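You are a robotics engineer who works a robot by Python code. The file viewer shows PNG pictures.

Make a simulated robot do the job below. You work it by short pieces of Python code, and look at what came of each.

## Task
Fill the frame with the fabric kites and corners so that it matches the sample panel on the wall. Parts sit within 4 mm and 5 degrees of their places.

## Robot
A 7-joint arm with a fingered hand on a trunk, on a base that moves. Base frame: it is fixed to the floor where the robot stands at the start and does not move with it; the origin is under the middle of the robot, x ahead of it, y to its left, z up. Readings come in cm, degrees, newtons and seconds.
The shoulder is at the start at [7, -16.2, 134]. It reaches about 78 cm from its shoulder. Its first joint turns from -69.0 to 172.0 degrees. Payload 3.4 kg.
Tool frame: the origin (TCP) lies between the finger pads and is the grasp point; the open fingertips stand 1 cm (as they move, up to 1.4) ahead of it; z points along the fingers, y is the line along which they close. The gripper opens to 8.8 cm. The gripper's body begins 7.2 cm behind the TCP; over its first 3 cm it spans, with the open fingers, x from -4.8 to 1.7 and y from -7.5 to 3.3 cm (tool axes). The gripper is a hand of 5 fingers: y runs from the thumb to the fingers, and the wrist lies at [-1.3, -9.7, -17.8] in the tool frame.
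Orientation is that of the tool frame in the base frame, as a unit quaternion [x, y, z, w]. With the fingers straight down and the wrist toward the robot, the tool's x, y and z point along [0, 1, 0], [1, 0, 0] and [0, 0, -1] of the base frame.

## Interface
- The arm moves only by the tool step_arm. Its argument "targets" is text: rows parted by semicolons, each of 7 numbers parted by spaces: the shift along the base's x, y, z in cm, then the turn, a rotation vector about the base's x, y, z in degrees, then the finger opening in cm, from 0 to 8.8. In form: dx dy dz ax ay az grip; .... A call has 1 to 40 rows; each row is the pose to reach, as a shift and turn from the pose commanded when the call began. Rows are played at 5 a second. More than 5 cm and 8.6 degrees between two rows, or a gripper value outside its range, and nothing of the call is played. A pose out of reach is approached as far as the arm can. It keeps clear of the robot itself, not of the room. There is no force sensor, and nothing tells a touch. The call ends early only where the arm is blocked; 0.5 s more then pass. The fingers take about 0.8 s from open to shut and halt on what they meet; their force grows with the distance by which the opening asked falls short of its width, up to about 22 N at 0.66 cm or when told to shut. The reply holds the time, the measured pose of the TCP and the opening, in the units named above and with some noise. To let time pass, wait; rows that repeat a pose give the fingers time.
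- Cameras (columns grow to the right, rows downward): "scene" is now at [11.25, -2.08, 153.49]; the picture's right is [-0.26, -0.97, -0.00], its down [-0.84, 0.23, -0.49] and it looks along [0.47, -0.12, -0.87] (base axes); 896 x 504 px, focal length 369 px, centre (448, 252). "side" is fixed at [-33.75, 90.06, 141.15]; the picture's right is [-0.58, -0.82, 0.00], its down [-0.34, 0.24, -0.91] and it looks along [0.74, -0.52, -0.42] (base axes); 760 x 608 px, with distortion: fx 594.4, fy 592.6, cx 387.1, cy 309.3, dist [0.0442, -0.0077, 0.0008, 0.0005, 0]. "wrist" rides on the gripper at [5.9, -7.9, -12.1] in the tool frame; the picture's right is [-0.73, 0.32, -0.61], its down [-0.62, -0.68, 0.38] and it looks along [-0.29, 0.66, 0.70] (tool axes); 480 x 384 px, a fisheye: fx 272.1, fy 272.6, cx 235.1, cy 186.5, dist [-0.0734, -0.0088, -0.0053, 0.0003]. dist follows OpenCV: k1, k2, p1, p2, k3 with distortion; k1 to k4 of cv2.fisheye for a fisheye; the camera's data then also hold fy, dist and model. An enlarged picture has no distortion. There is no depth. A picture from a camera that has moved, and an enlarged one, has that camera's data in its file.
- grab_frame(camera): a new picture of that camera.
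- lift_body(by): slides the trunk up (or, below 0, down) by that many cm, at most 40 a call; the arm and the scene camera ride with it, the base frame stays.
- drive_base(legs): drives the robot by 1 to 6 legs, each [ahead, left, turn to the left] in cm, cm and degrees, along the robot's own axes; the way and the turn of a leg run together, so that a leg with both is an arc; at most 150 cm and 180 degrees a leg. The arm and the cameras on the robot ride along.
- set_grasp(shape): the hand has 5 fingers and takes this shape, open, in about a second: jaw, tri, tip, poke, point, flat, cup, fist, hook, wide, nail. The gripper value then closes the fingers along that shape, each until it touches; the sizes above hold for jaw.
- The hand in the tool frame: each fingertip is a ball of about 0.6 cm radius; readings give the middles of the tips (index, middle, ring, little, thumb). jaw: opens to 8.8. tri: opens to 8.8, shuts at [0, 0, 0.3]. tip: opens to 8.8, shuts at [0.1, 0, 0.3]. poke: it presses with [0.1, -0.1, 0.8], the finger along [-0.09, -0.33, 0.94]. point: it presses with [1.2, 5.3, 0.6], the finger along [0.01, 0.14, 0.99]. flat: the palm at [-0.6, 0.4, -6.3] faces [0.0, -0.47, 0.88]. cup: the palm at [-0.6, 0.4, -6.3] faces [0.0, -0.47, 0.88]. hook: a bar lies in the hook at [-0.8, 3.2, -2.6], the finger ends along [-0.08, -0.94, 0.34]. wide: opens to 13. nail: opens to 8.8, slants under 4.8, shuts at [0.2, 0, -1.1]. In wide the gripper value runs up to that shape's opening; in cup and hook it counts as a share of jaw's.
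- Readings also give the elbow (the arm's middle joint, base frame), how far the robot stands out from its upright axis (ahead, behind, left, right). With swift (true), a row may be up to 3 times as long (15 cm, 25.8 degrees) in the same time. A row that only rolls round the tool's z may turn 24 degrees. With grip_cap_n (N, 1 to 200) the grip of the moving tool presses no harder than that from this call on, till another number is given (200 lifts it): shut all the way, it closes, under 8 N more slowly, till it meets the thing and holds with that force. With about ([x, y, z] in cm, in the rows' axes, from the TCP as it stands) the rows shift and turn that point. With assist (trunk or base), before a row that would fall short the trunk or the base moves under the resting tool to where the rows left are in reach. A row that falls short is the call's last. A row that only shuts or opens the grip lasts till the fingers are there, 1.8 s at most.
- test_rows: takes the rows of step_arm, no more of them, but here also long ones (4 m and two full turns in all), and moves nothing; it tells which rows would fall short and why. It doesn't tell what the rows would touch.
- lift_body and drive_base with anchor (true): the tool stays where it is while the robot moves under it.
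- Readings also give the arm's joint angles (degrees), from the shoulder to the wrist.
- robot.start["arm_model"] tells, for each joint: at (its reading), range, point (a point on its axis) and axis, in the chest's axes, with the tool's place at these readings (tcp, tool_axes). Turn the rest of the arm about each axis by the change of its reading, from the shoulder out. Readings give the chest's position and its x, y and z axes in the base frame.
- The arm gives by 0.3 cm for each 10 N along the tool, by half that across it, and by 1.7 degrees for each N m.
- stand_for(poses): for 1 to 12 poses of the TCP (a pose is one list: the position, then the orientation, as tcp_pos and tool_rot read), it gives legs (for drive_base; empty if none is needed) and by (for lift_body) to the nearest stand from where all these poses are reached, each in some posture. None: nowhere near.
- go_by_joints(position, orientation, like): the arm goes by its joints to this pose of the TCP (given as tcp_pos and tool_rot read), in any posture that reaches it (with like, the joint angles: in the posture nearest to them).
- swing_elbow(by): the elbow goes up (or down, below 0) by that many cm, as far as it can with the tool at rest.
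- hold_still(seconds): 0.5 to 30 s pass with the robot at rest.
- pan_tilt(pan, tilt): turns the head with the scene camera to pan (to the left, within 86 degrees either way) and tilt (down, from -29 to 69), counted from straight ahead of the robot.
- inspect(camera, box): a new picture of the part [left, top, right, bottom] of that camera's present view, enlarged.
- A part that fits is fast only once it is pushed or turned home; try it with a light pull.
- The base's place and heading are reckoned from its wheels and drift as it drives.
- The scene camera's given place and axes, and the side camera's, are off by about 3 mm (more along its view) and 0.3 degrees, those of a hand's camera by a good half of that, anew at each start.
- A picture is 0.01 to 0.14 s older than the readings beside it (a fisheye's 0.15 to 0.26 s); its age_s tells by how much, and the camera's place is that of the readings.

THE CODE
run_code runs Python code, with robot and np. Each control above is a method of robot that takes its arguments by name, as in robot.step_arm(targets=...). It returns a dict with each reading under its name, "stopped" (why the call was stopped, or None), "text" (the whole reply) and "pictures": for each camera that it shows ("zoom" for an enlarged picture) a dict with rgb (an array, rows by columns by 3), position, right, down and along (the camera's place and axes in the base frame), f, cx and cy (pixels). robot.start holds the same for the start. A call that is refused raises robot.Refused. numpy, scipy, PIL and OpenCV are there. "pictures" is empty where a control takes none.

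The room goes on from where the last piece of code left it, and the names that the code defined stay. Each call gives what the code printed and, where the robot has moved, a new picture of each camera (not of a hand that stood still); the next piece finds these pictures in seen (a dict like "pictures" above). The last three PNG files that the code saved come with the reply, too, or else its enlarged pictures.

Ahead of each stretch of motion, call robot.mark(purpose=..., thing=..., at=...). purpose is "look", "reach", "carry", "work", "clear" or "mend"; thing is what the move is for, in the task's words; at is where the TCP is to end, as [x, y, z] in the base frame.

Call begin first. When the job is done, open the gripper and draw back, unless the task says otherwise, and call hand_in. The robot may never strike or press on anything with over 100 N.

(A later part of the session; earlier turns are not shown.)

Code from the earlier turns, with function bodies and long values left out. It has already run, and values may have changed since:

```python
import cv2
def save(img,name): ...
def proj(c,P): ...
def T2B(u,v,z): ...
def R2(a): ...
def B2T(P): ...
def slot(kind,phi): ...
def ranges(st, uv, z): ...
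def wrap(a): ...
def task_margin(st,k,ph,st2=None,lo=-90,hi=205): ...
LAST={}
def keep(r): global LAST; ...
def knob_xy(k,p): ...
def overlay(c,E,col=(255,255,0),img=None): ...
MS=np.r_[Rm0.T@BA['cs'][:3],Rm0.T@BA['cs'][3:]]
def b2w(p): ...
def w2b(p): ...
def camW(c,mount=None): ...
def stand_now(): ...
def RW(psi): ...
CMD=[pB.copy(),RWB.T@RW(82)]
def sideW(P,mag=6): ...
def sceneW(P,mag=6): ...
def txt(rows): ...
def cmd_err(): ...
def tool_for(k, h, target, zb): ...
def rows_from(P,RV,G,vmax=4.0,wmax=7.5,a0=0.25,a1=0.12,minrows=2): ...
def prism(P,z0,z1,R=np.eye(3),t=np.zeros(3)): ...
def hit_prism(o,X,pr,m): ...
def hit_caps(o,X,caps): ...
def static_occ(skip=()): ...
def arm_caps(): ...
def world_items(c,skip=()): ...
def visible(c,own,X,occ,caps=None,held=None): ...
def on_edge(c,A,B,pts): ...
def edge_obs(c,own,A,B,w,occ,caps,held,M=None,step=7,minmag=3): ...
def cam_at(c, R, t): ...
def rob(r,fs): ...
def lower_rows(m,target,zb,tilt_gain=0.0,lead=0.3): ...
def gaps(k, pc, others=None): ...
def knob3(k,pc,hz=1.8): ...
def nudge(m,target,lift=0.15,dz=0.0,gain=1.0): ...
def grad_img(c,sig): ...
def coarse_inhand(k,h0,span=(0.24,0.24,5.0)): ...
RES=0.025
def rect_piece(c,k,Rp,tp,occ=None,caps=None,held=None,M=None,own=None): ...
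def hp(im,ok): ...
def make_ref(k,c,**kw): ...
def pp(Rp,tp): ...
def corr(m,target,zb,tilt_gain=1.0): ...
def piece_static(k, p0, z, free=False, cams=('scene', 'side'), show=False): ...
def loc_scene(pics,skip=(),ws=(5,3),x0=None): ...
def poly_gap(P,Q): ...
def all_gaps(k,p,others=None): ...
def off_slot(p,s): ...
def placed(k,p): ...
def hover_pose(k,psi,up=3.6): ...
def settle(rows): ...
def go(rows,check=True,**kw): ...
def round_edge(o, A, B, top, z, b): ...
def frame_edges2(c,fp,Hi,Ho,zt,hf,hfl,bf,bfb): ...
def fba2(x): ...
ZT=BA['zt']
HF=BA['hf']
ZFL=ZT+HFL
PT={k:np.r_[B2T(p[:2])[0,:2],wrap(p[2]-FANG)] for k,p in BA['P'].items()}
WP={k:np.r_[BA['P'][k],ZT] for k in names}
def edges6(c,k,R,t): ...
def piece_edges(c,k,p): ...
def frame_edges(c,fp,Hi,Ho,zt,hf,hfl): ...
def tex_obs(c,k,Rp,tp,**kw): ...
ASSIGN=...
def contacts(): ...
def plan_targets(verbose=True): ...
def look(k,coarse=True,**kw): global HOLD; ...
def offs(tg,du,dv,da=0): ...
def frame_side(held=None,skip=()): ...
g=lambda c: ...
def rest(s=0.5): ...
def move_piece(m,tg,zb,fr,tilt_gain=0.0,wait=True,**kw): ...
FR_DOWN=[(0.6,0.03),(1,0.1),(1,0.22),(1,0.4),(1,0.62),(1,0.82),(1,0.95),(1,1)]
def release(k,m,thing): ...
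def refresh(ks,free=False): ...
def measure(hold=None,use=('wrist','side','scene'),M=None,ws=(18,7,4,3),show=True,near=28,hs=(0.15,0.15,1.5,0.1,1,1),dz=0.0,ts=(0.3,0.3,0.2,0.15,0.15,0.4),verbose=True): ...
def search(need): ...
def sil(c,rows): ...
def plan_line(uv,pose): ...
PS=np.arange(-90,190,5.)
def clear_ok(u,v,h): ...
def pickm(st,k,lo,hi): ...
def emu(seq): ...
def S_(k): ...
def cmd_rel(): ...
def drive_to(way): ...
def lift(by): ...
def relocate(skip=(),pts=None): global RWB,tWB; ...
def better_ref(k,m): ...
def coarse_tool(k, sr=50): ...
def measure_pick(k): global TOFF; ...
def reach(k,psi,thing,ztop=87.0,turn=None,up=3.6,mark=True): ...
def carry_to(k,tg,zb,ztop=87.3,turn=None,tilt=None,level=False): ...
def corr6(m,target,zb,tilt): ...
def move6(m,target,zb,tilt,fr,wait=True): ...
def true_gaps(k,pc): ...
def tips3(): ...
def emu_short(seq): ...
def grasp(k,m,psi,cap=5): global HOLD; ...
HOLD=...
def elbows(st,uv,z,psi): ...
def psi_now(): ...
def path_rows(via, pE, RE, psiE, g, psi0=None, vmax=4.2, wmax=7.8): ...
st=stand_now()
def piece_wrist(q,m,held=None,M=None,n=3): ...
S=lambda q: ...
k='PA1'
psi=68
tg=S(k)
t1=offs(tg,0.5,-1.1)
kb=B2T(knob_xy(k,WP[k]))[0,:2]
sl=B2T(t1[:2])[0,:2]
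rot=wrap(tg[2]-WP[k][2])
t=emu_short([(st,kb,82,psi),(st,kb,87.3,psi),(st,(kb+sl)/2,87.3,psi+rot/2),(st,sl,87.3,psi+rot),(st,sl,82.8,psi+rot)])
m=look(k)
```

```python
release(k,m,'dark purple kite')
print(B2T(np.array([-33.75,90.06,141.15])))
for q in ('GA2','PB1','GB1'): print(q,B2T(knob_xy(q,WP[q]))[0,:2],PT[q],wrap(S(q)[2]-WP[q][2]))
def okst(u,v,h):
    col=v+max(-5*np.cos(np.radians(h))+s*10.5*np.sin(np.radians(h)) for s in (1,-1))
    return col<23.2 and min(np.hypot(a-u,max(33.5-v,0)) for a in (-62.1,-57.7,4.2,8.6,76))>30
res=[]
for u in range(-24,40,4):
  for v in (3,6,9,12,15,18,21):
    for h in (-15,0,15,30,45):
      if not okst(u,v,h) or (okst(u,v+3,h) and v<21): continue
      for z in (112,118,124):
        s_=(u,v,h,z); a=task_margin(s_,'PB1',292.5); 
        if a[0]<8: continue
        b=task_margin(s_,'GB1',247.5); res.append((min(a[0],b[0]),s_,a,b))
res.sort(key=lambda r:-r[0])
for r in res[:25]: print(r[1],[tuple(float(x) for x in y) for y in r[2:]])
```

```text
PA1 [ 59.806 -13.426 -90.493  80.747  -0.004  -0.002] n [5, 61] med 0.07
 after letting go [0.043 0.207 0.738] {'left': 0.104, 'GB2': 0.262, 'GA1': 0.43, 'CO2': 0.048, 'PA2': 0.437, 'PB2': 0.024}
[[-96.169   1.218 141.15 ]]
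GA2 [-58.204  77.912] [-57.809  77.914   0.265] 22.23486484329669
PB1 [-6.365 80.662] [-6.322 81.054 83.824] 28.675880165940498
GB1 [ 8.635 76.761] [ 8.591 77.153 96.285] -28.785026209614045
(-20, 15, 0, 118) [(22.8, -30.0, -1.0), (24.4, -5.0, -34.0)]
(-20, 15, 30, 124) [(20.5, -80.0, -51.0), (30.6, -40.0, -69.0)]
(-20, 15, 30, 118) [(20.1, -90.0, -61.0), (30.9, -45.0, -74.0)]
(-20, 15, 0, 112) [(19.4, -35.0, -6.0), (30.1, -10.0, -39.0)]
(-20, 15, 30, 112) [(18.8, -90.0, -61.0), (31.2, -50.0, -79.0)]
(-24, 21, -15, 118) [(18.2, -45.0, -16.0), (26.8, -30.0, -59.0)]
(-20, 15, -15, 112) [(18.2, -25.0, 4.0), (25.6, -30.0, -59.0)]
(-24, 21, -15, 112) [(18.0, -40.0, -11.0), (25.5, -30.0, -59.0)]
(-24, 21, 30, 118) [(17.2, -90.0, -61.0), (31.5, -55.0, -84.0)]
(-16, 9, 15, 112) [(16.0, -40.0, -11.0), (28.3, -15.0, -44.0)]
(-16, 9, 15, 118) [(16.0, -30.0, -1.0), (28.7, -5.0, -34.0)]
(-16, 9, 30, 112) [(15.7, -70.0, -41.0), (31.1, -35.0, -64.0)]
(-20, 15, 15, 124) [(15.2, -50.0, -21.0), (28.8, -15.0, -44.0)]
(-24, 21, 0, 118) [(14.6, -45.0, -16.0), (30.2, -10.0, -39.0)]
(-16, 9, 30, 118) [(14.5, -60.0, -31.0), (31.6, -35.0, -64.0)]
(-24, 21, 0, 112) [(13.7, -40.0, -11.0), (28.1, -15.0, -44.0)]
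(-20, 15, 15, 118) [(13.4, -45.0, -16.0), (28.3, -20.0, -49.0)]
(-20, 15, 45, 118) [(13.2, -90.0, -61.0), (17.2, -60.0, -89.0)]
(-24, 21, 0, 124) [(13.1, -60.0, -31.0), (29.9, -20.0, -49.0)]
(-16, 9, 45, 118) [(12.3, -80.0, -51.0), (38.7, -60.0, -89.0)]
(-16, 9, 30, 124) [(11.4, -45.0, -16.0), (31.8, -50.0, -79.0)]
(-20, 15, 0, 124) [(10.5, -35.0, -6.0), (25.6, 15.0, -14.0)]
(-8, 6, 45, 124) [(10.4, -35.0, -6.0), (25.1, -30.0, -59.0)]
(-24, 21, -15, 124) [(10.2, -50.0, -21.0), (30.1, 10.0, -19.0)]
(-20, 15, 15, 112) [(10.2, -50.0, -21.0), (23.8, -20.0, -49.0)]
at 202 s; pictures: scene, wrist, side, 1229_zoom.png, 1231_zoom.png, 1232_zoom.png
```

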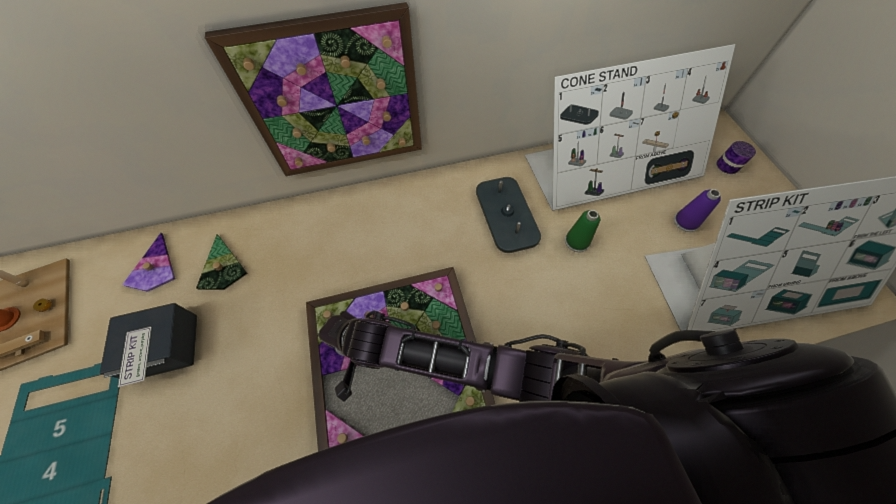

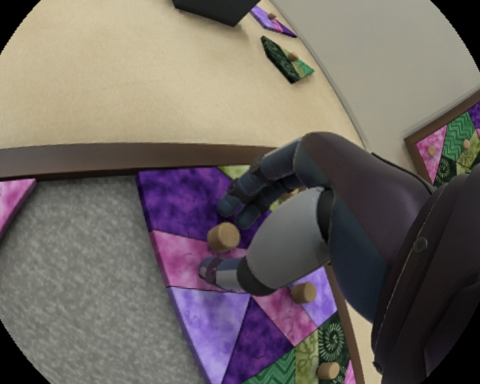

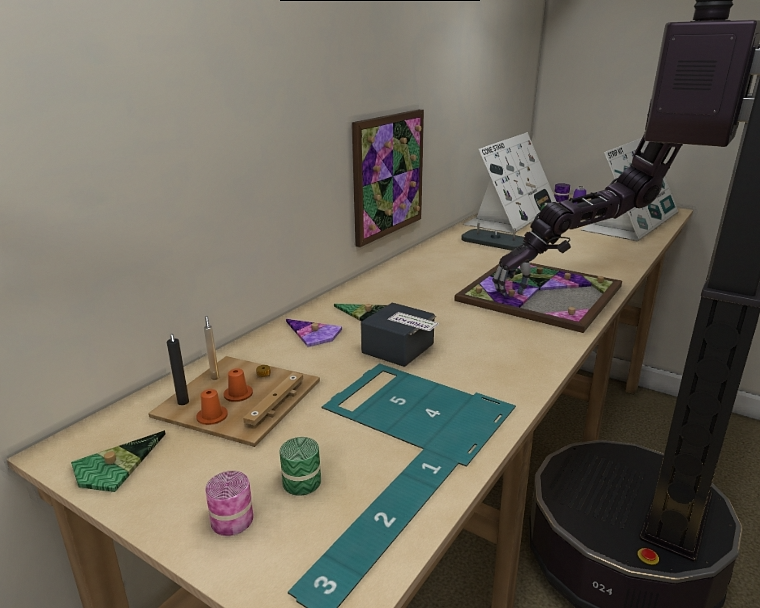

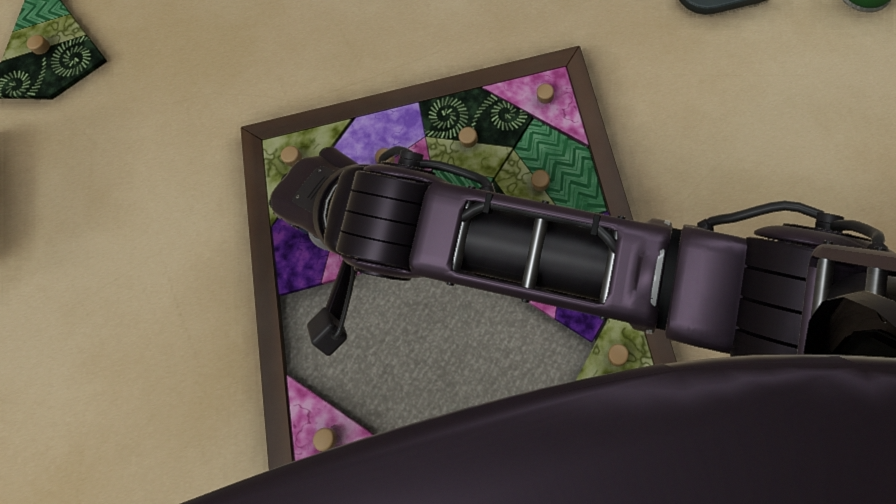

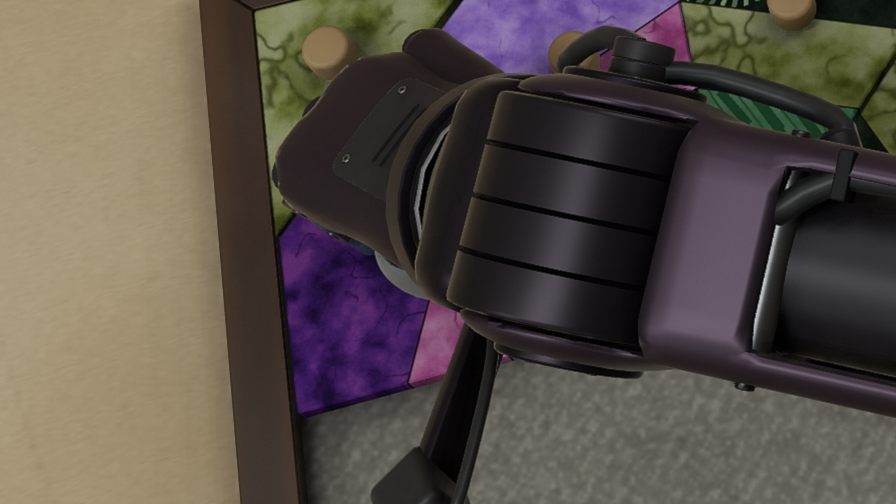

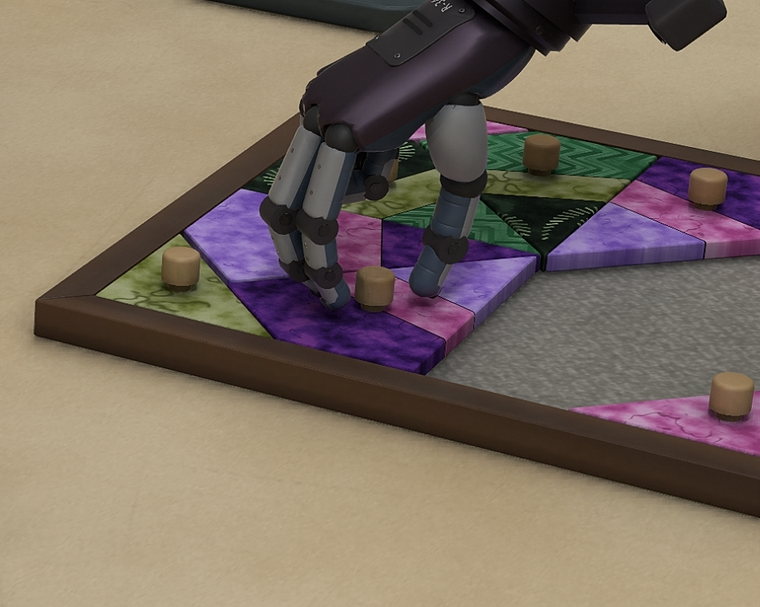

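```python
def prof(st_,P_,zs_): return np.min([ranges(st_,P_,z) for z in zs_],0)
rot={q:wrap(S(q)[2]-WP[q][2]) for q in ('GA2','PB1','GB1')}
PSI=np.arange(-90,100,15)
print('psi',PSI)
for L in ((-33,18,30,117),(-30,19,20,117),(-33,21,15,117),(-36,18,15,117),(-30,18,35,117),(-28,18,45,117),(-33,21,0,117)):
    print(L,okst(*L[:3]),np.interp(PSI,PS,prof(L,PT['GA2'],(82,86,91))).round())
for B in ((-19,13.5,0,117),(-19,13.5,10,117),(-19,13.5,20,117),(-19,13.5,30,117),(-16,10,15,117),(-16,10,25,117),(-16,10,5,117),(-12,7.5,25,117)):
    print(B,okst(*B[:3]))
    print('   GA2 place',np.interp(PSI+rot['GA2'],PS,prof(B,slot('GA2',202.5),(83,88))).round())
    for q in ('PB1','GB1'):
        print('  ',q,'pick ',np.interp(PSI,PS,prof(B,PT[q],(82,88))).round()); print('  ',q,'place',np.interp(PSI+rot[q],PS,prof(B,slot(q,ASSIGN[q]),(83,88)),left=-50).round())
```

```text
psi [-90 -75 -60 -45 -30 -15   0  15  30  45  60  75  90]
(-33, 18, 30, 117) False [-50. -50. -50. -50.   8.  14.  20.  26.  31.  37.  39.  30.  14.]
(-30, 19, 20, 117) True [-50. -50. -50. -50. -50. -50.  10.  19.  24.  24.  16. -50. -50.]
(-33, 21, 15, 117) False [-50. -50. -50. -50. -50.   7.  15.  21.  25.  27.  27.  18. -50.]
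(-36, 18, 15, 117) False [-50. -50. -50. -50. -50.  11.  19.  25.  28.  30.  24.   6. -50.]
(-30, 18, 35, 117) True [-50. -50. -50. -50.   6.  14.  19.  25.  30.  36.  38.  29.  13.]
(-28, 18, 45, 117) True [-50. -50. -50. -50.   8.  12.  16.  22.  29.  35.  41.  37.  25.]
(-33, 21, 0, 117) False [-50. -50. -50. -50. -50. -50. -50. -50.  -6. -50. -50. -50. -50.]
(-19, 13.5, 0, 117) True
   GA2 place [ 27.  22.  22.  22.  22.  22.  19.  15.   9.   3.  -3.  -8. -10.]
   PB1 pick  [-50. -50. -50.  14.  24.  31.  33.  29.  20. -50. -50. -50. -50.]
   PB1 place [ 26.  27.  27.  26.  23.  10. -50. -50. -50. -50. -50. -50. -50.]
   GB1 pick  [-50.  11.  16.  21.  27.  34.  40.  37.  26.   4. -50. -50. -50.]
   GB1 place [-50. -50.  33.  27.  22.  22.  24.  23.  23.  19.  14.  10.  -2.]
(-19, 13.5, 10, 117) True
   GA2 place [ 25.  21.  22.  24.  24.  24.  21.  17.  12.   3.  -2.  -7. -10.]
   PB1 pick  [-50. -50.  12.  17.  22.  28.  35.  41.  36.  24.  -4. -50. -50.]
   PB1 place [ 31.  31.  30.  23.  15. -36. -50. -50. -50. -50. -50. -50. -50.]
   GB1 pick  [ 15.  14.  15.  21.  27.  35.  41.  46.  37.  23. -50. -50. -50.]
   GB1 place [-50. -50.  29.  26.  28.  31.  28.  22.  19.  13.   8.   2.  -6.]
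(-19, 13.5, 20, 117) True
   GA2 place [ 30.  32.  28.  23.  19.  14.  11.   8.   2.  -3.  -7. -11. -13.]
   PB1 pick  [-50.  12.  10.  15.  21.  28.  36.  41.  45.  36.  22. -50. -50.]
   PB1 place [ 37.  28.  21.  11.   5. -50. -50. -50. -50. -50. -50. -50. -50.]
   GB1 pick  [ 22.  22.  21.  22.  25.  35.  41.  46.  43.  31.  13. -50. -50.]
   GB1 place [-50. -50.  34.  38.  32.  26.  20.  13.   8.   3.  -3.  -8. -50.]
(-19, 13.5, 30, 117) True
   GA2 place [ 35.  29.  21.  15.   9.   5.   1.  -3.  -8. -13. -33. -50. -50.]
   PB1 pick  [ 18.  19.  18.  19.  20.  27.  35.  41.  46.  43.  31.  13. -50.]
   PB1 place [ 28.  18.  11.   7. -50. -50. -50. -50. -50. -50. -50. -50. -50.]
   GB1 pick  [ 32.  30.  30.  30.  32.  32.  35.  39.  46.  35.  19. -50. -50.]
   GB1 place [-50. -50.  40.  36.  26.  16.  11.   8.   4.  -1.  -7. -50. -50.]
(-16, 10, 15, 117) True
   GA2 place [25. 21. 22. 24. 23. 21. 20. 17. 14.  9. -1. -4. -8.]
   PB1 pick  [-50. -50. -50.  16.  23.  29.  34.  31.  23.   3. -50. -50. -50.]
   PB1 place [ 33.  33.  29.  23.  16.   7. -50. -50. -50. -50. -50. -50. -50.]
   GB1 pick  [-50.  19.  18.  21.  28.  35.  41.  39.  29.  12. -50. -50. -50.]
   GB1 place [-50. -50.  30.  26.  28.  31.  26.  24.  19.  14.   9.   5.  -0.]
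(-16, 10, 25, 117) True
   GA2 place [29. 31. 29. 24. 20. 14. 12.  7.  4. -0. -4. -8. -9.]
   PB1 pick  [-50. -50.  17.  16.  23.  30.  37.  42.  35.  23. -50. -50. -50.]
   PB1 place [ 36.  28.  20.  11.   6. -36. -50. -50. -50. -50. -50. -50. -50.]
   GB1 pick  [ 19.  27.  26.  26.  28.  35.  41.  45.  36.  22. -50. -50. -50.]
   GB1 place [-50. -50.  34.  36.  32.  26.  19.  14.   8.   3.  -2.  -6. -12.]
(-16, 10, 5, 117) True
   GA2 place [28. 23. 20. 23. 23. 22. 21. 18. 13.  7.  0. -4. -7.]
   PB1 pick  [-50. -50. -50. -50.   2.  15.  17.  13. -50. -50. -50. -50. -50.]
   PB1 place [ 27.  25.  26.  25.  22.  20.   2. -50. -50. -50. -50. -50. -50.]
   GB1 pick  [-50. -50.  17.  21.  27.  34.  36.  29.  16. -50. -50. -50. -50.]
   GB1 place [-50. -50.  33.  28.  22.  20.  22.  23.  26.  23.  21.  10.   5.]
(-12, 7.5, 25, 117) True
   GA2 place [24. 25. 26. 23. 20. 18. 17. 15. 10.  8.  4.  0. -4.]
   PB1 pick  [-50. -50. -50.   8.  23.  29.  32.  29.  21.  -2. -50. -50. -50.]
   PB1 place [ 36.  31.  23.  16.   9.   4.  -1. -50. -50. -50. -50. -50. -50.]
   GB1 pick  [-50.  20.  25.  25.  25.  32.  42.  40.  31.  15. -50. -50. -50.]
   GB1 place [-50. -50.  28.  29.  30.  27.  23.  19.  12.  10.   5.   1.  -2.]
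at 202 s; pictures: none, as the robot has not moved
```

```python
c=sideW(T2B(-22,25,5),1.8); im=c['rgb'].copy()
for (u,v) in ((-30,18),(-19,13.5),(6,3.5)):
    P=np.array([T2B(u+26.1*np.cos(a),v+26.1*np.sin(a),0) for a in np.linspace(0,2*np.pi,90)]); 
    for q in proj(c,P): cv2.circle(im,(int(q[0]),int(q[1])),1,(255,0,0),-1)
save(im,'a.png'); save(sideW(T2B(-50,70,84),2.2)['rgb'],'b.png')
print(RES)
```

```text
0.025
at 202 s; pictures: a.png, b.png
```

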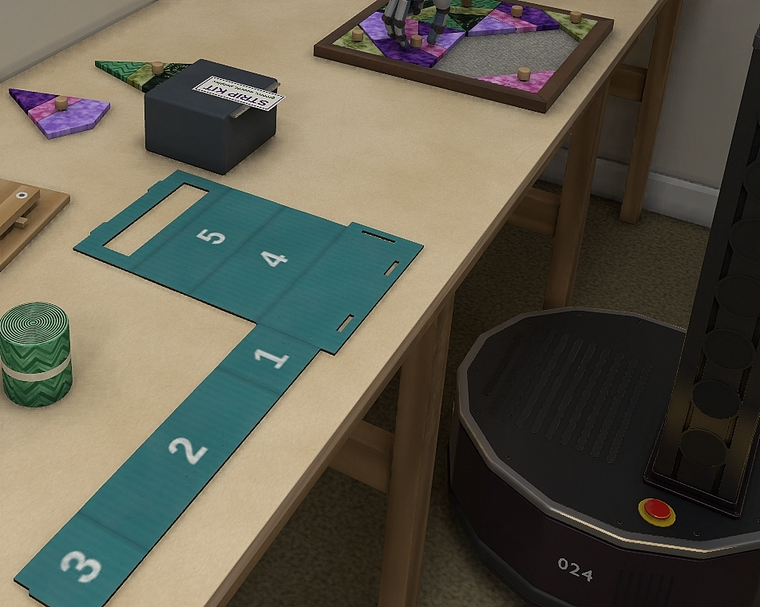

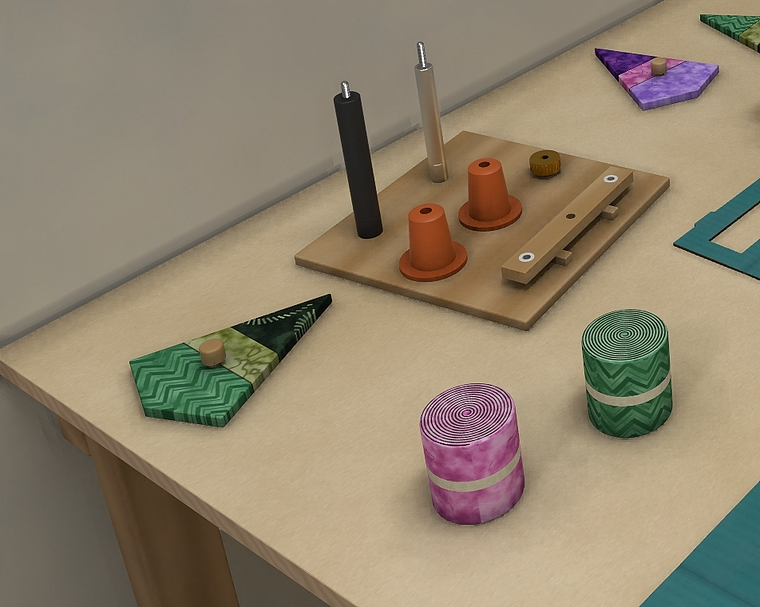

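```python
st=stand_now(); print(st)
L=(-30,18,35,117); Lh=(-30,18,35,135.2); B=(-19,13.5,3,117)
def rel(s_,a,l): return np.array(s_[:2])+R2(90+s_[2])@[a,l]
kG=B2T(knob_xy('GA2',WP['GA2']))[0,:2]; kP=B2T(knob_xy('PB1',WP['PB1']))[0,:2]; kB=B2T(knob_xy('GB1',WP['GB1']))[0,:2]
sl={q:B2T(knob_xy(q,S(q)))[0,:2] for q in rot}
for pg in (0,10):
    seq=[(st,(34.3,50.6),87,44),(st,rel(st,46,2),93,5),(L,rel(L,46,2),93,40),(L,kG,89,pg),(L,kG,82,pg),(L,kG,88,pg),(L,rel(L,48,-16),92,pg+10),
         (B,rel(B,48,-16),92,pg-22),(B,(18,52),91,pg),(B,sl['GA2'],87.3,pg+22),(B,sl['GA2'],82.8,pg+22),(B,sl['GA2'],87,pg+22),(B,(14,66),90,0),(B,kP,87,-28),(B,kP,82,-28),(B,kP,87,-28),(B,(16,74),88,-20),
         (B,sl['PB1'],87.3,0),(B,sl['PB1'],82.8,0),(B,sl['PB1'],87,0),(B,kB,87,-5),(B,kB,82,-5),(B,kB,87,-5),(B,sl['GB1'],87.3,-34),(B,sl['GB1'],82.8,-34),(B,sl['GB1'],95,-34)]
    for n in (7,13,len(seq)):
        try: print(pg,n,emu(seq[:n]))
        except Exception as e: print(pg,n,e)
print(rel(L,46,2),rel(L,48,-16),rel(B,48,-16))
```

```text
(np.float64(46.77334722702757), np.float64(16.29920733433762), np.float64(0.18162328872921307), np.float64(135.14))
0 7 (7, 'every row is in reach')
0 13 (13, 'every row is in reach')
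0 26 row 24 goes too far
10 7 (7, 'every row is in reach')
10 13 (13, 'every row is in reach')
10 26 row 24 goes too far
[-58.023  54.534] [-44.425  66.497] [-5.534 62.272]
at 202 s; pictures: scene, wrist, side
```

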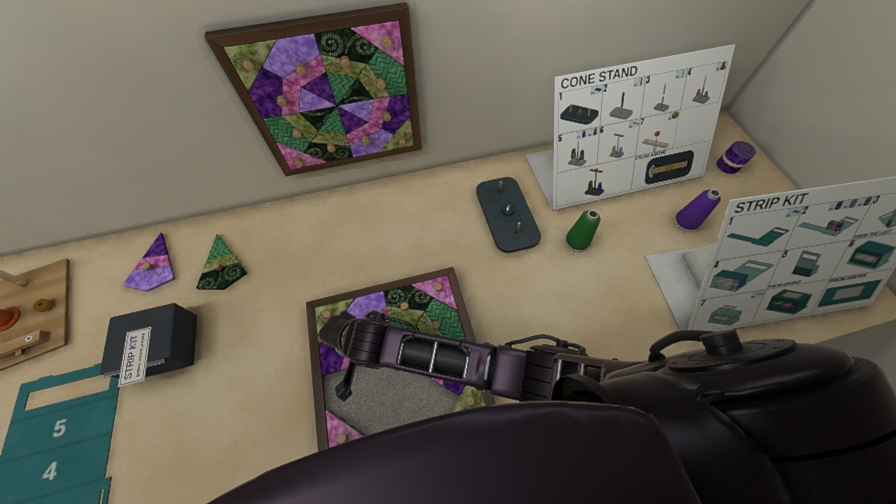

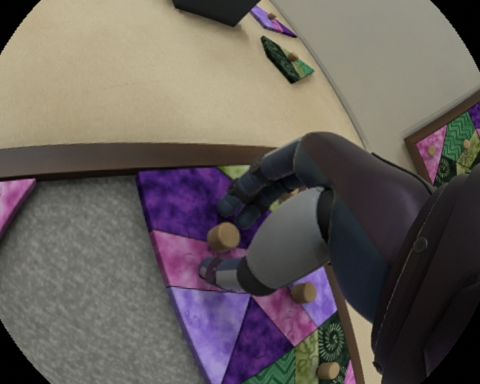

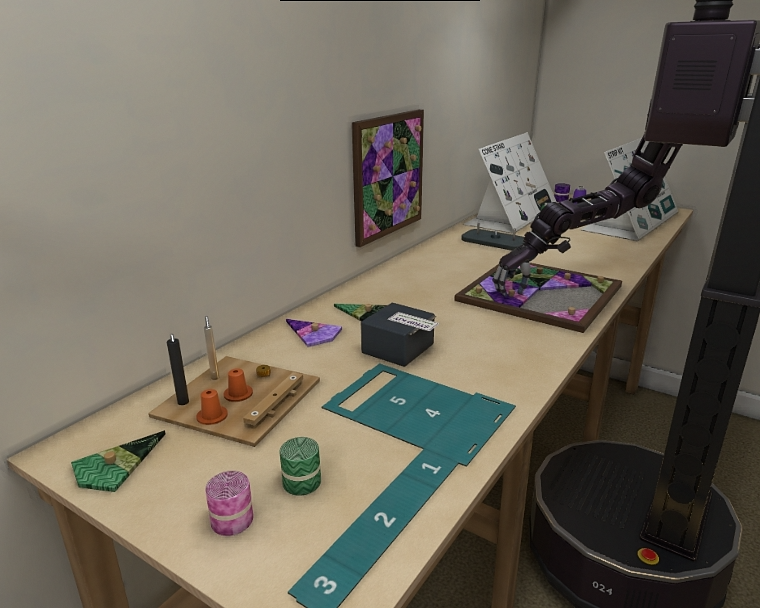

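```python
pre=[(st,(34.3,50.6),87,44),(st,rel(st,46,2),93,5),(L,rel(L,46,2),93,40)]
for B_ in (B,(-18,12.5,3,117),(-20,14.5,1,117),(-19,12.5,6,117)):
    print(B_,emu(pre+[(B_,kP,87,-28),(B_,kP,82,-28),(B_,kP,87,-28),(B_,(16,74),88,-20),(B_,sl['PB1'],87.3,0),(B_,sl['PB1'],82.8,0),(B_,sl['PB1'],87,0),(B_,kB,87,-5),(B_,kB,82,-5),(B_,kB,87,-5),(B_,sl['GB1'],87.3,-34),(B_,sl['GB1'],82.8,-34),(B_,sl['GB1'],95,-34)]))
for nm,s_,P_,z,ps in (('GA2',L,kG,82,5),('GA2 place',B,sl['GA2'],82.8,27),('PB1',B,kP,82,-28),('PB1 place',B,sl['PB1'],82.8,0),('GB1',B,kB,82,-5),('GB1 place',B,sl['GB1'],82.8,-34)):
    ok,q,E,mg=elbows(s_,P_,z,ps); sel=mg>3; print(nm,ok,E[sel].min(0),E[sel].max(0),q[sel][0,3])
```

```text
(-19, 13.5, 3, 117) (16, 'every row is in reach')
(-18, 12.5, 3, 117) (16, 'every row is in reach')
(-20, 14.5, 1, 117) (16, 'every row is in reach')
(-19, 12.5, 6, 117) (16, 'every row is in reach')
GA2 True [-41.658  46.498  97.078] [-32.013  60.576 115.707] 57.54719169070445
GA2 place True [ 21.218  14.086 101.546] [ 26.825  39.966 122.495] 78.22521899108757
PB1 True [-13.995  45.297  97.785] [  3.305  52.152 115.02 ] 54.265126727536995
PB1 place True [ 23.668  16.545 102.403] [ 27.332  32.353 116.189] 46.436245856306876
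GB1 True [-9.731 40.891 94.719] [ 16.573  52.404 116.892] 68.65628149351178
GB1 place True [14.561  6.975 92.906] [ 25.96   43.829 125.162] 96.20545409954849
at 202 s; pictures: scene, wrist, side
```

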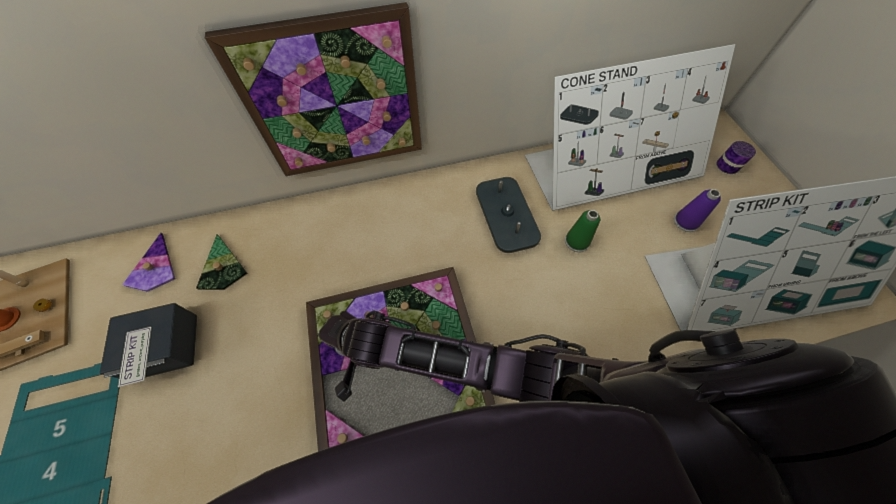

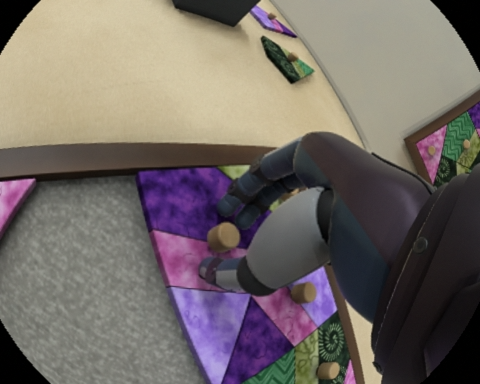

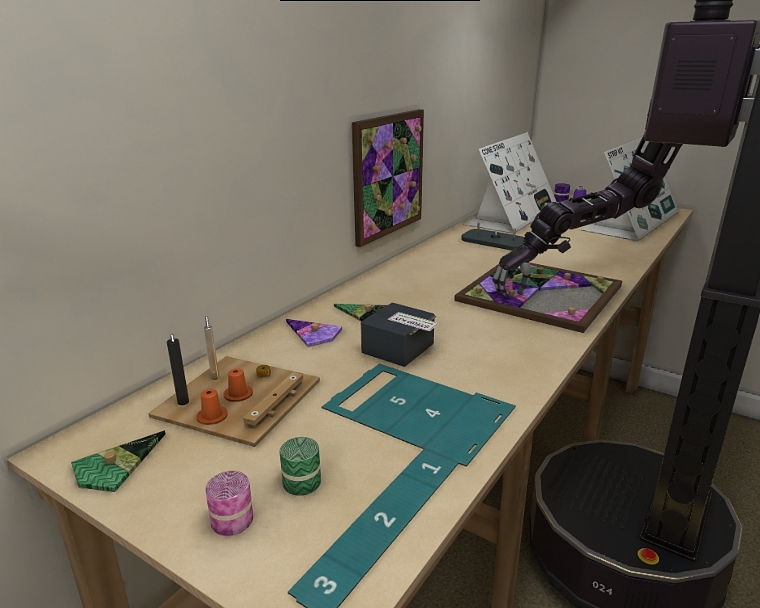

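```python
k='GA2'; psi=8
robot.mark(purpose='reach',thing='green kite',at=[float(x) for x in w2b(hover_pose(k,psi,0)[0])])
TOFF=np.array([0.5,0.0,-0.25]); c=B2T(b2w(CMD[0])+TOFF)[0]; e=rel(st,46,2); a0=psi_now()
rows=path_rows([(c[0],c[1],85.3,a0),(c[0]+1.8,c[1]+2,88.6,a0-6)],T2B(*e,93.5)-TOFF,RW(5),5,3.2); print(len(rows))
if go(rows):
    refresh(['PA1','PB2','PA2','CP2'])
    r=drive_to([(23,4.5,6),(-9,3.5,20),(-30,18,35)])
```

```text
12
t 204.8 tcp [74.29, -18.11, 93.6] grip 3.1 q [18.7, 8.8, -45.7, 100.1, -4.9, -78.7, 42.5] err [ 0.43   0.092 -0.15 ] [ 0.255 -0.022  0.491]
PA1 [ 59.785 -13.452 -90.573  80.744  -0.013   0.   ] n [111, 109] med 0.33
PB2 [  66.329  -16.653 -136.354   80.749    0.009   -0.008] n [96] med 0.14
PA2 [ 58.993 -32.809  87.837  80.749   0.     -0.001] n [101] med 0.16
CP2 [ 44.4   -16.599 156.236  80.748  -0.001   0.   ] n [33] med 0.05
PA1 [0.059 0.178 0.658] {'left': 0.123, 'GB2': 0.251, 'GA1': 0.392, 'CO2': 0.085, 'PA2': 0.536, 'PB2': -0.026}
PB2 [ 0.208 -0.094 -0.123] {'far': 0.178, 'GB2': 0.011, 'GA1': 0.061, 'CO2': 0.413, 'PA2': 0.275, 'PA1': -0.026}
PA2 [ 0.029 -0.217 -0.932] {'right': 0.002, 'GB2': 0.402, 'GA1': 0.222, 'CO1': 0.038, 'PB2': 0.275, 'PA1': 0.536}
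CP2 [ 0.078 -0.061 -0.034] {'left': 0.164, 'near': 0.023}
[[-10.52, 24.44, 5.82], [6.24, 31.48, 14.0], [22.62, 11.97, 15.0]]
209.8 [4.78, 34.21, 57.7] err [ 0.337  0.728 -0.21 ] [-0.027 -0.111  0.476]
at 210 s; pictures: scene, wrist, side, 1266_zoom.png, 1268_zoom.png, 1269_zoom.png
```

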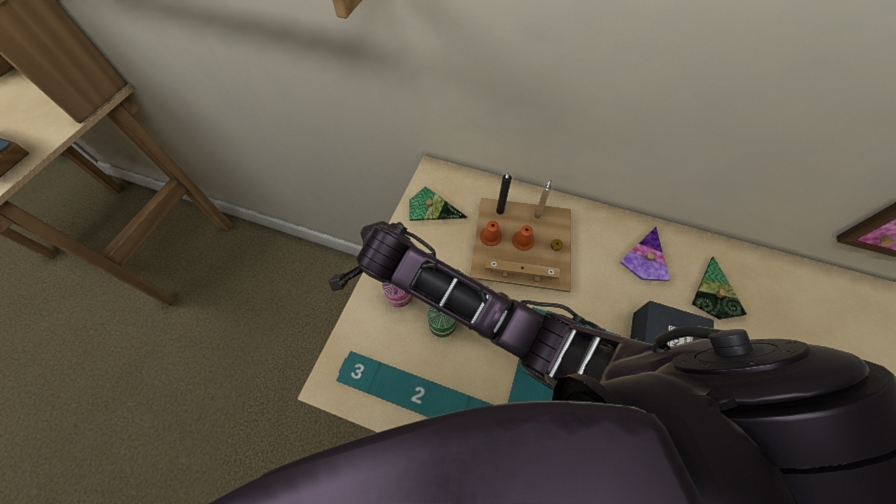

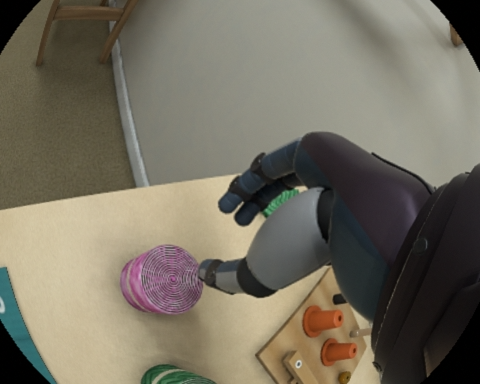

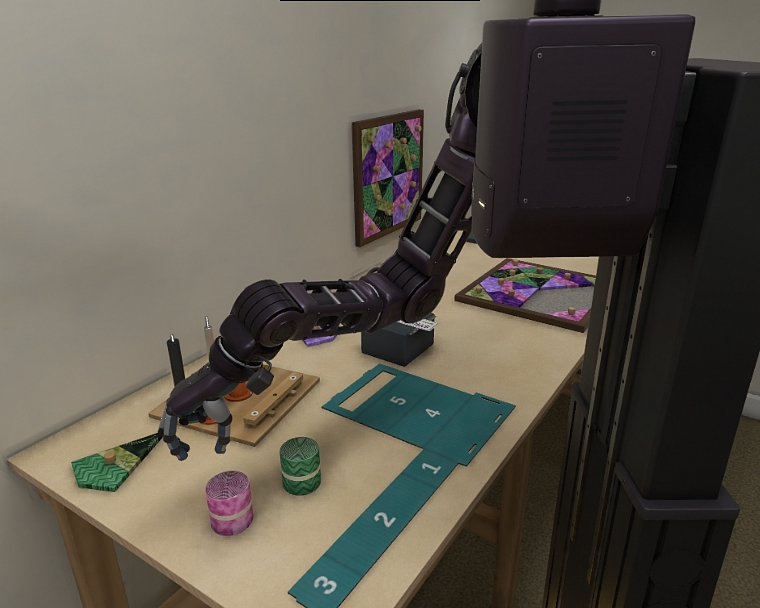

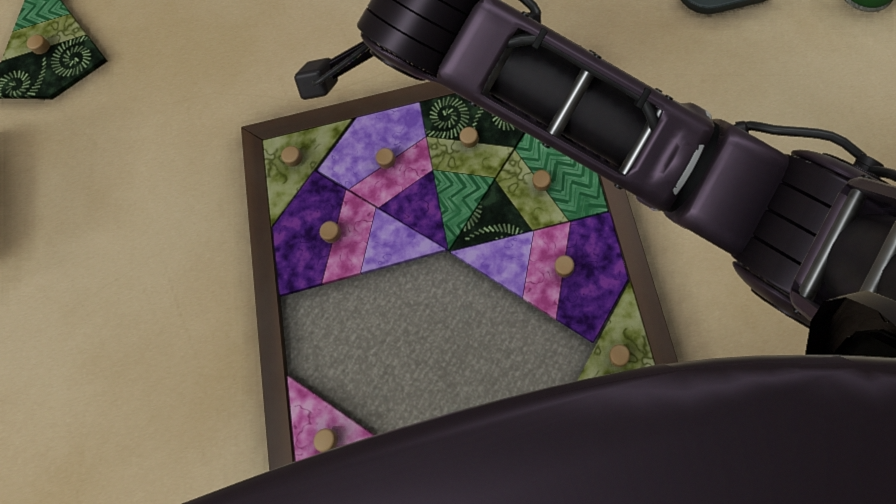

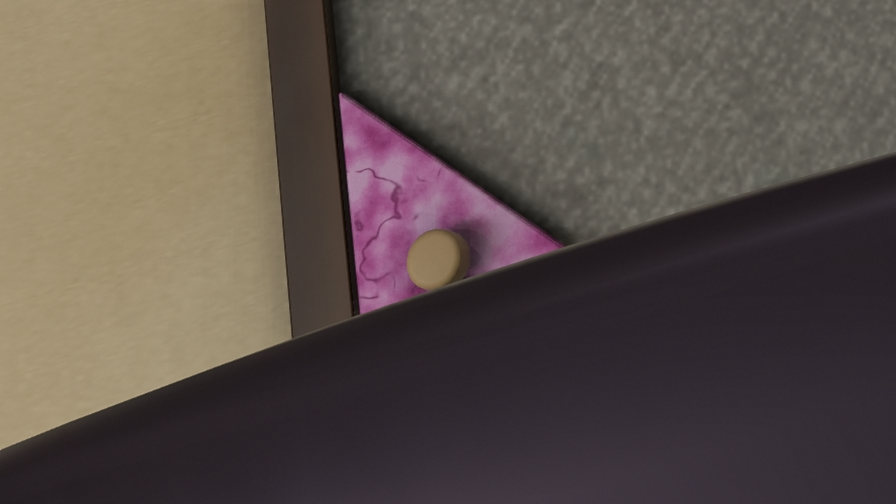

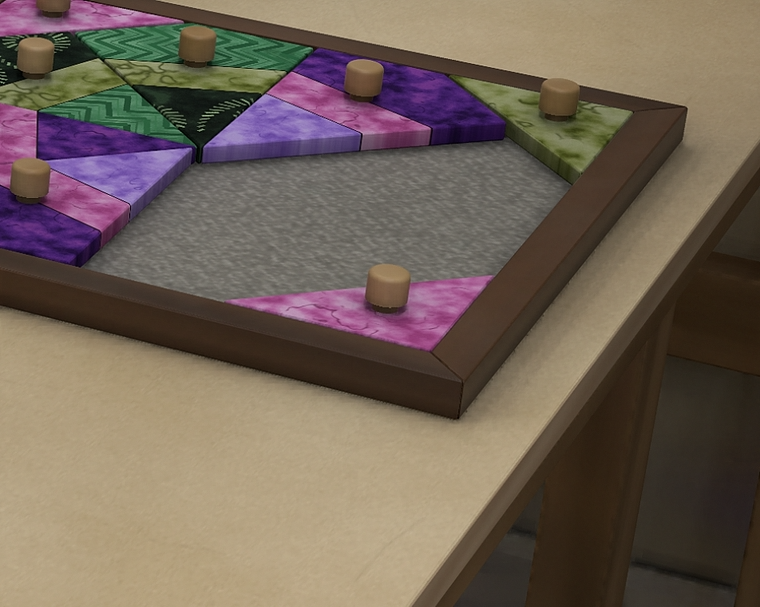

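```python
placed('PB2',offs(S('PB2'),0.168,0.037,-0.069)); placed('PA2',offs(S('PA2'),-0.009,-0.073,-0.913)); placed('PA1',offs(S('PA1'),0.055,0.2,0.68))
r=keep(robot.lift_body(by=-16.5,anchor=True)); print(r['t'],r['chest position'],r['joint angles'],cmd_err(),B2T(b2w(r['elbow'])))
print(stand_now())
c=camW(robot.grab_frame(camera='scene')['pictures']['scene'],MS)
save(overlay(c,[e[1:] for e in world_items(c,())]),'loc.png')
```

```text
211.3 [5.22, 34.34, 132.71] [10.3, -4.4, -29.2, 103.8, -13.5, -80.7, 22.5] (array([ 0.287,  0.528, -0.12 ]), array([ 0.084, -0.138,  0.588])) [[-28.609  37.256 102.82 ]]
(np.float64(-30.05244168849073), np.float64(17.984276326463785), np.float64(35.742400814372076), np.float64(132.71))
at 211 s; pictures: scene, wrist, side, loc.png
```

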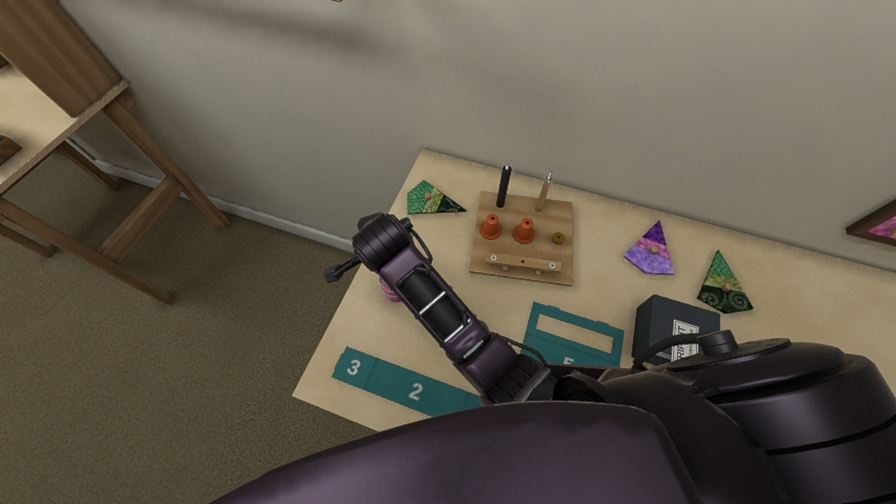

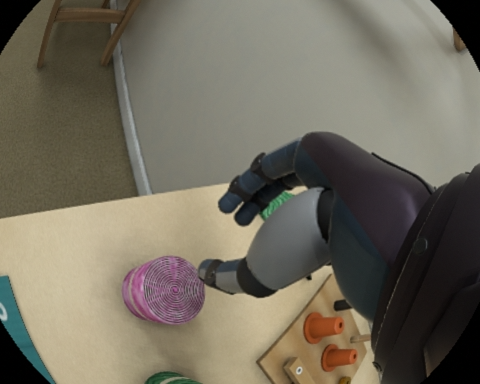

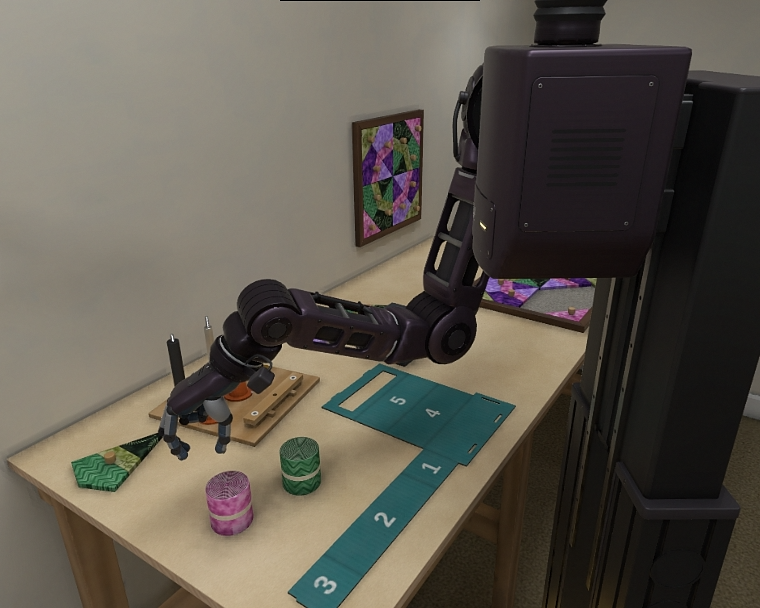

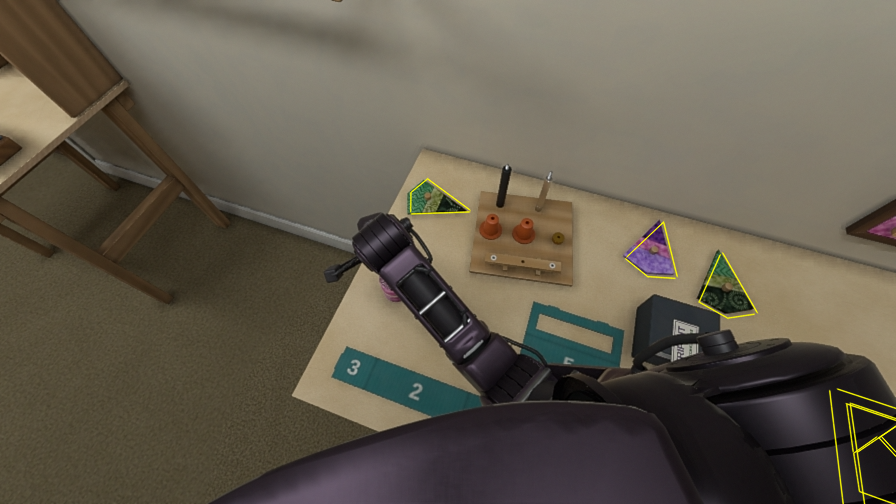

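```python
print(LAST['text'][:400])
relocate(pts=[np.r_[WP['GA2'][:2],80.5],np.r_[(WP['PB1'][:2]+WP['GB1'][:2])/2,80.5]])
c=sceneW(np.r_[WP[k][:2],80.8]); save(overlay(c,[e[1:] for e in world_items(c,())]),'a.png')
st=stand_now(); print(st,cmd_err())
p=piece_static(k,WP[k],WP[k][3],cams=('side',)); print(p[:3]-WP[k][:3])
for zs in (117,119,121,123):
    print(zs,np.interp(PSI,PS,prof((*st[:3],zs),PT['GA2'],(82,86,91))).round())
```

```text
t: 211.3
tcp_pos: [27.9, 74.52, 93.63]
tool_rot: [0.232, 0.973, 0.001, 0.001]
grip_width: 3.1
shape: tri
fingertips: [[0.77, 2.25, 0.39], [-0.68, 2.23, 0.28], [-2.12, -0.63, -4.67], [-3.06, -0.71, -5.16], [0.03, -2.23, 0.25]]
joint angles: [10.3, -4.4, -29.2, 103.8, -13.5, -80.7, 22.5]
elbow: [23.62, 40.25, 102.82]
out of reach, approached as far as the arm can: row 1
trunk travel left (down, up):
head camera [-0.126  0.272 -0.014  0.    -0.003 -1.109] n 50 med 0.28 inl 0.84
head camera [ 0.037  0.153 -0.021  0.049  0.004 -0.94 ] n 143 med 0.19 inl 1.0
stand [-30.351  17.998  34.802 132.71 ]
(np.float64(-30.351298844550165), np.float64(17.99773327697727), np.float64(34.802306241101434), np.float64(132.71)) (array([ 0.287,  0.528, -0.12 ]), array([ 0.084, -0.138,  0.588]))
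GA2 [ 51.615  82.131 -68.476  79.937  -0.001  -0.   ] n [81] med 0.03
[-0.021 -0.004 -0.011]
117 [-50. -50. -50. -50.   7.  14.  19.  25.  30.  36.  39.  30.  14.]
119 [-50. -50. -50. -50. -50.  15.  20.  25.  31.  37.  35.  26.   6.]
121 [-50. -50. -50. -50. -50.  16.  20.  25.  32.  37.  31.  20. -50.]
123 [-50. -50. -50. -50. -50.   8.  20.  26.  34.  32.  26.  13. -50.]
at 211 s; pictures: loc.png, a.png
```

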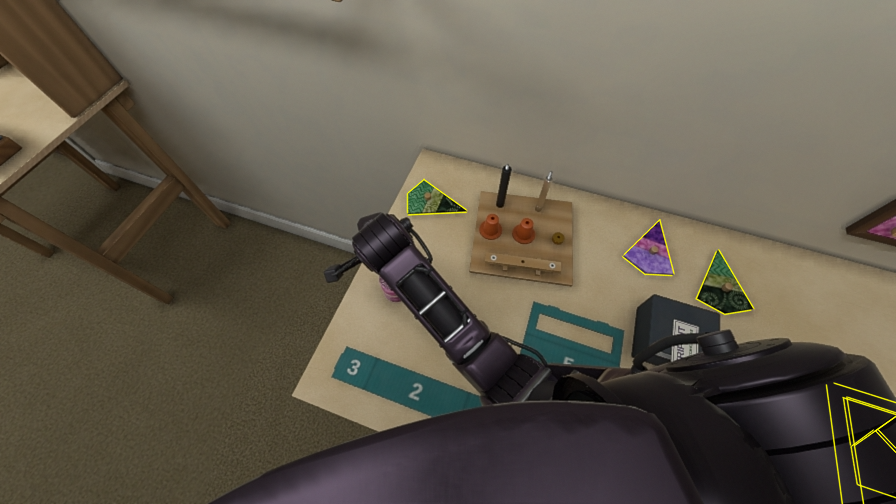

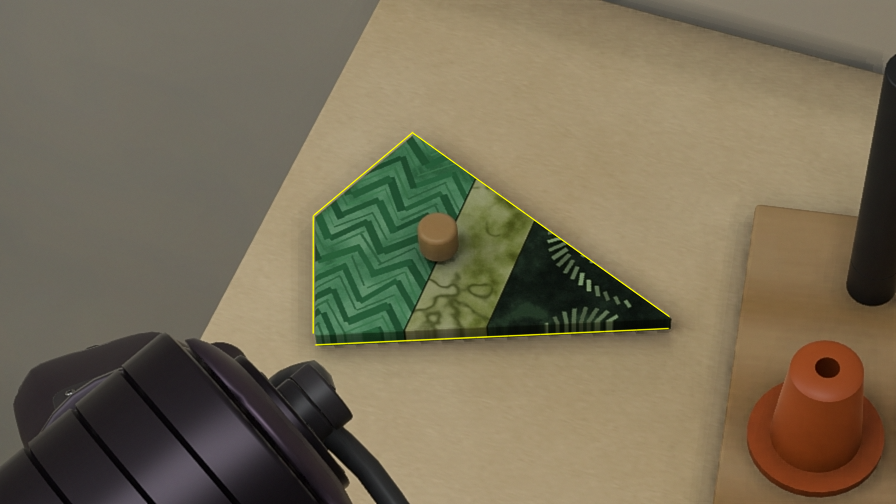

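```python
psi=15; Lc=st; L=(*st[:3],119.0); B=(-19,13.5,3,119.0)
TOFF=RWB@cmd_err()[0]+[0.05,0.03,-0.08]
for zs in (119,):
    for q in ('PB1','GB1'):
        print('  ',q,'pick ',np.interp(PSI,PS,prof(B,PT[q],(82,88))).round()); print('  ',q,'place',np.interp(PSI+rot[q],PS,prof(B,slot(q,ASSIGN[q]),(83,88)),left=-50).round())
    print('   GA2 place',np.interp(PSI+rot['GA2'],PS,prof(B,slot('GA2',202.5),(83,88))).round())
pH,RH=hover_pose(k,psi,3.6+13.7); e=B2T(pH)[0]
rows=path_rows([],pH-TOFF,RH,psi,3.2); print(len(rows),robot.test_rows(targets=txt(rows))['text'][:200])
for cp_ in ((48,-16),(52,-16),(46,-24)):
  for ps in (15,25,35):
    seq=[(Lc,kG,99.3,psi),(L,kG,82,psi),(L,kG,87,psi),(L,(kG+rel(L,*cp_))/2,91,psi),(L,rel(L,*cp_),92,ps),(B,(18,52),91,psi),(B,sl['GA2'],87.3,psi+22),(B,sl['GA2'],82.8,psi+22)]
    print(cp_,rel(L,*cp_),rel(B,*cp_),ps,emu_short(seq))
```

```text
PB1 pick  [-50. -50. -50.  15.  25.  31.  33.  30.  21.  -5. -50. -50. -50.]
   PB1 place [ 27.  28.  28.  26.  24. -35. -50. -50. -50. -50. -50. -50. -50.]
   GB1 pick  [-50.  11.  16.  22.  29.  36.  42.  36.  26.   3. -50. -50. -50.]
   GB1 place [-50. -50.  31.  26.  21.  23.  24.  25.  22.  21.  15.   9.  -4.]
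   GA2 place [ 26.  21.  22.  22.  23.  23.  21.  16.   9.   2.  -3.  -8. -10.]
12 every row is in reach
fingertips at the last pose, as now bent (base frame): [[50.7, 85.2, 99.0], [51.6, 84.1, 99.1], [50.3, 81.2, 104.1], [50.8, 80.4, 104.6], [47.7, 81.9, 99.1]]
(48, -16) [-44.609  66.544] [-5.534 62.272] 15 would fall short: row 4, 5, 6, 7, 8 (row 4: the arm would meet the robot's body; short by 4.6 cm and 0.0 degrees; another posture of the arm reaches t
(48, -16) [-44.609  66.544] [-5.534 62.272] 25 would fall short: row 4, 5, 6, 7, 8 (row 4: the arm would meet the robot's body; short by 4.6 cm and 0.0 degrees; another posture of the arm reaches t
(48, -16) [-44.609  66.544] [-5.534 62.272] 35 would fall short: row 4, 5, 6, 7, 8 (row 4: the arm would meet the robot's body; short by 4.6 cm and 0.0 degrees; another posture of the arm reaches t
(52, -16) [-46.892  69.828] [-5.743 66.266] 15 would fall short: row 4, 5, 6, 7, 8 (row 4: the arm would meet the robot's body; short by 3.0 cm and 0.0 degrees; another posture of the arm reaches t
(52, -16) [-46.892  69.828] [-5.743 66.266] 25 would fall short: row 4, 5, 6, 7, 8 (row 4: the arm would meet the robot's body; short by 3.0 cm and 0.0 degrees; another posture of the arm reaches t
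(52, -16) [-46.892  69.828] [-5.743 66.266] 35 would fall short: row 4, 5, 6, 7, 8 (row 4: the arm would meet the robot's body; short by 3.0 cm and 0.0 degrees; another posture of the arm reaches t
(46, -24) [-36.899  69.467] [ 2.56  60.693] 15 would fall short: row 4, 5, 6, 7, 8 (row 4: the arm would meet the robot's body; short by 5.9 cm and 0.0 degrees; another posture of the arm reaches t
(46, -24) [-36.899  69.467] [ 2.56  60.693] 25 would fall short: row 4, 5, 6, 7, 8 (row 4: the arm would meet the robot's body; short by 5.9 cm and 0.0 degrees; another posture of the arm reaches t
(46, -24) [-36.899  69.467] [ 2.56  60.693] 35 would fall short: row 4, 5, 6, 7, 8 (row 4: the arm would meet the robot's body; short by 5.9 cm and 0.0 degrees; another posture of the arm reaches t
at 211 s; pictures: scene, wrist, side
```

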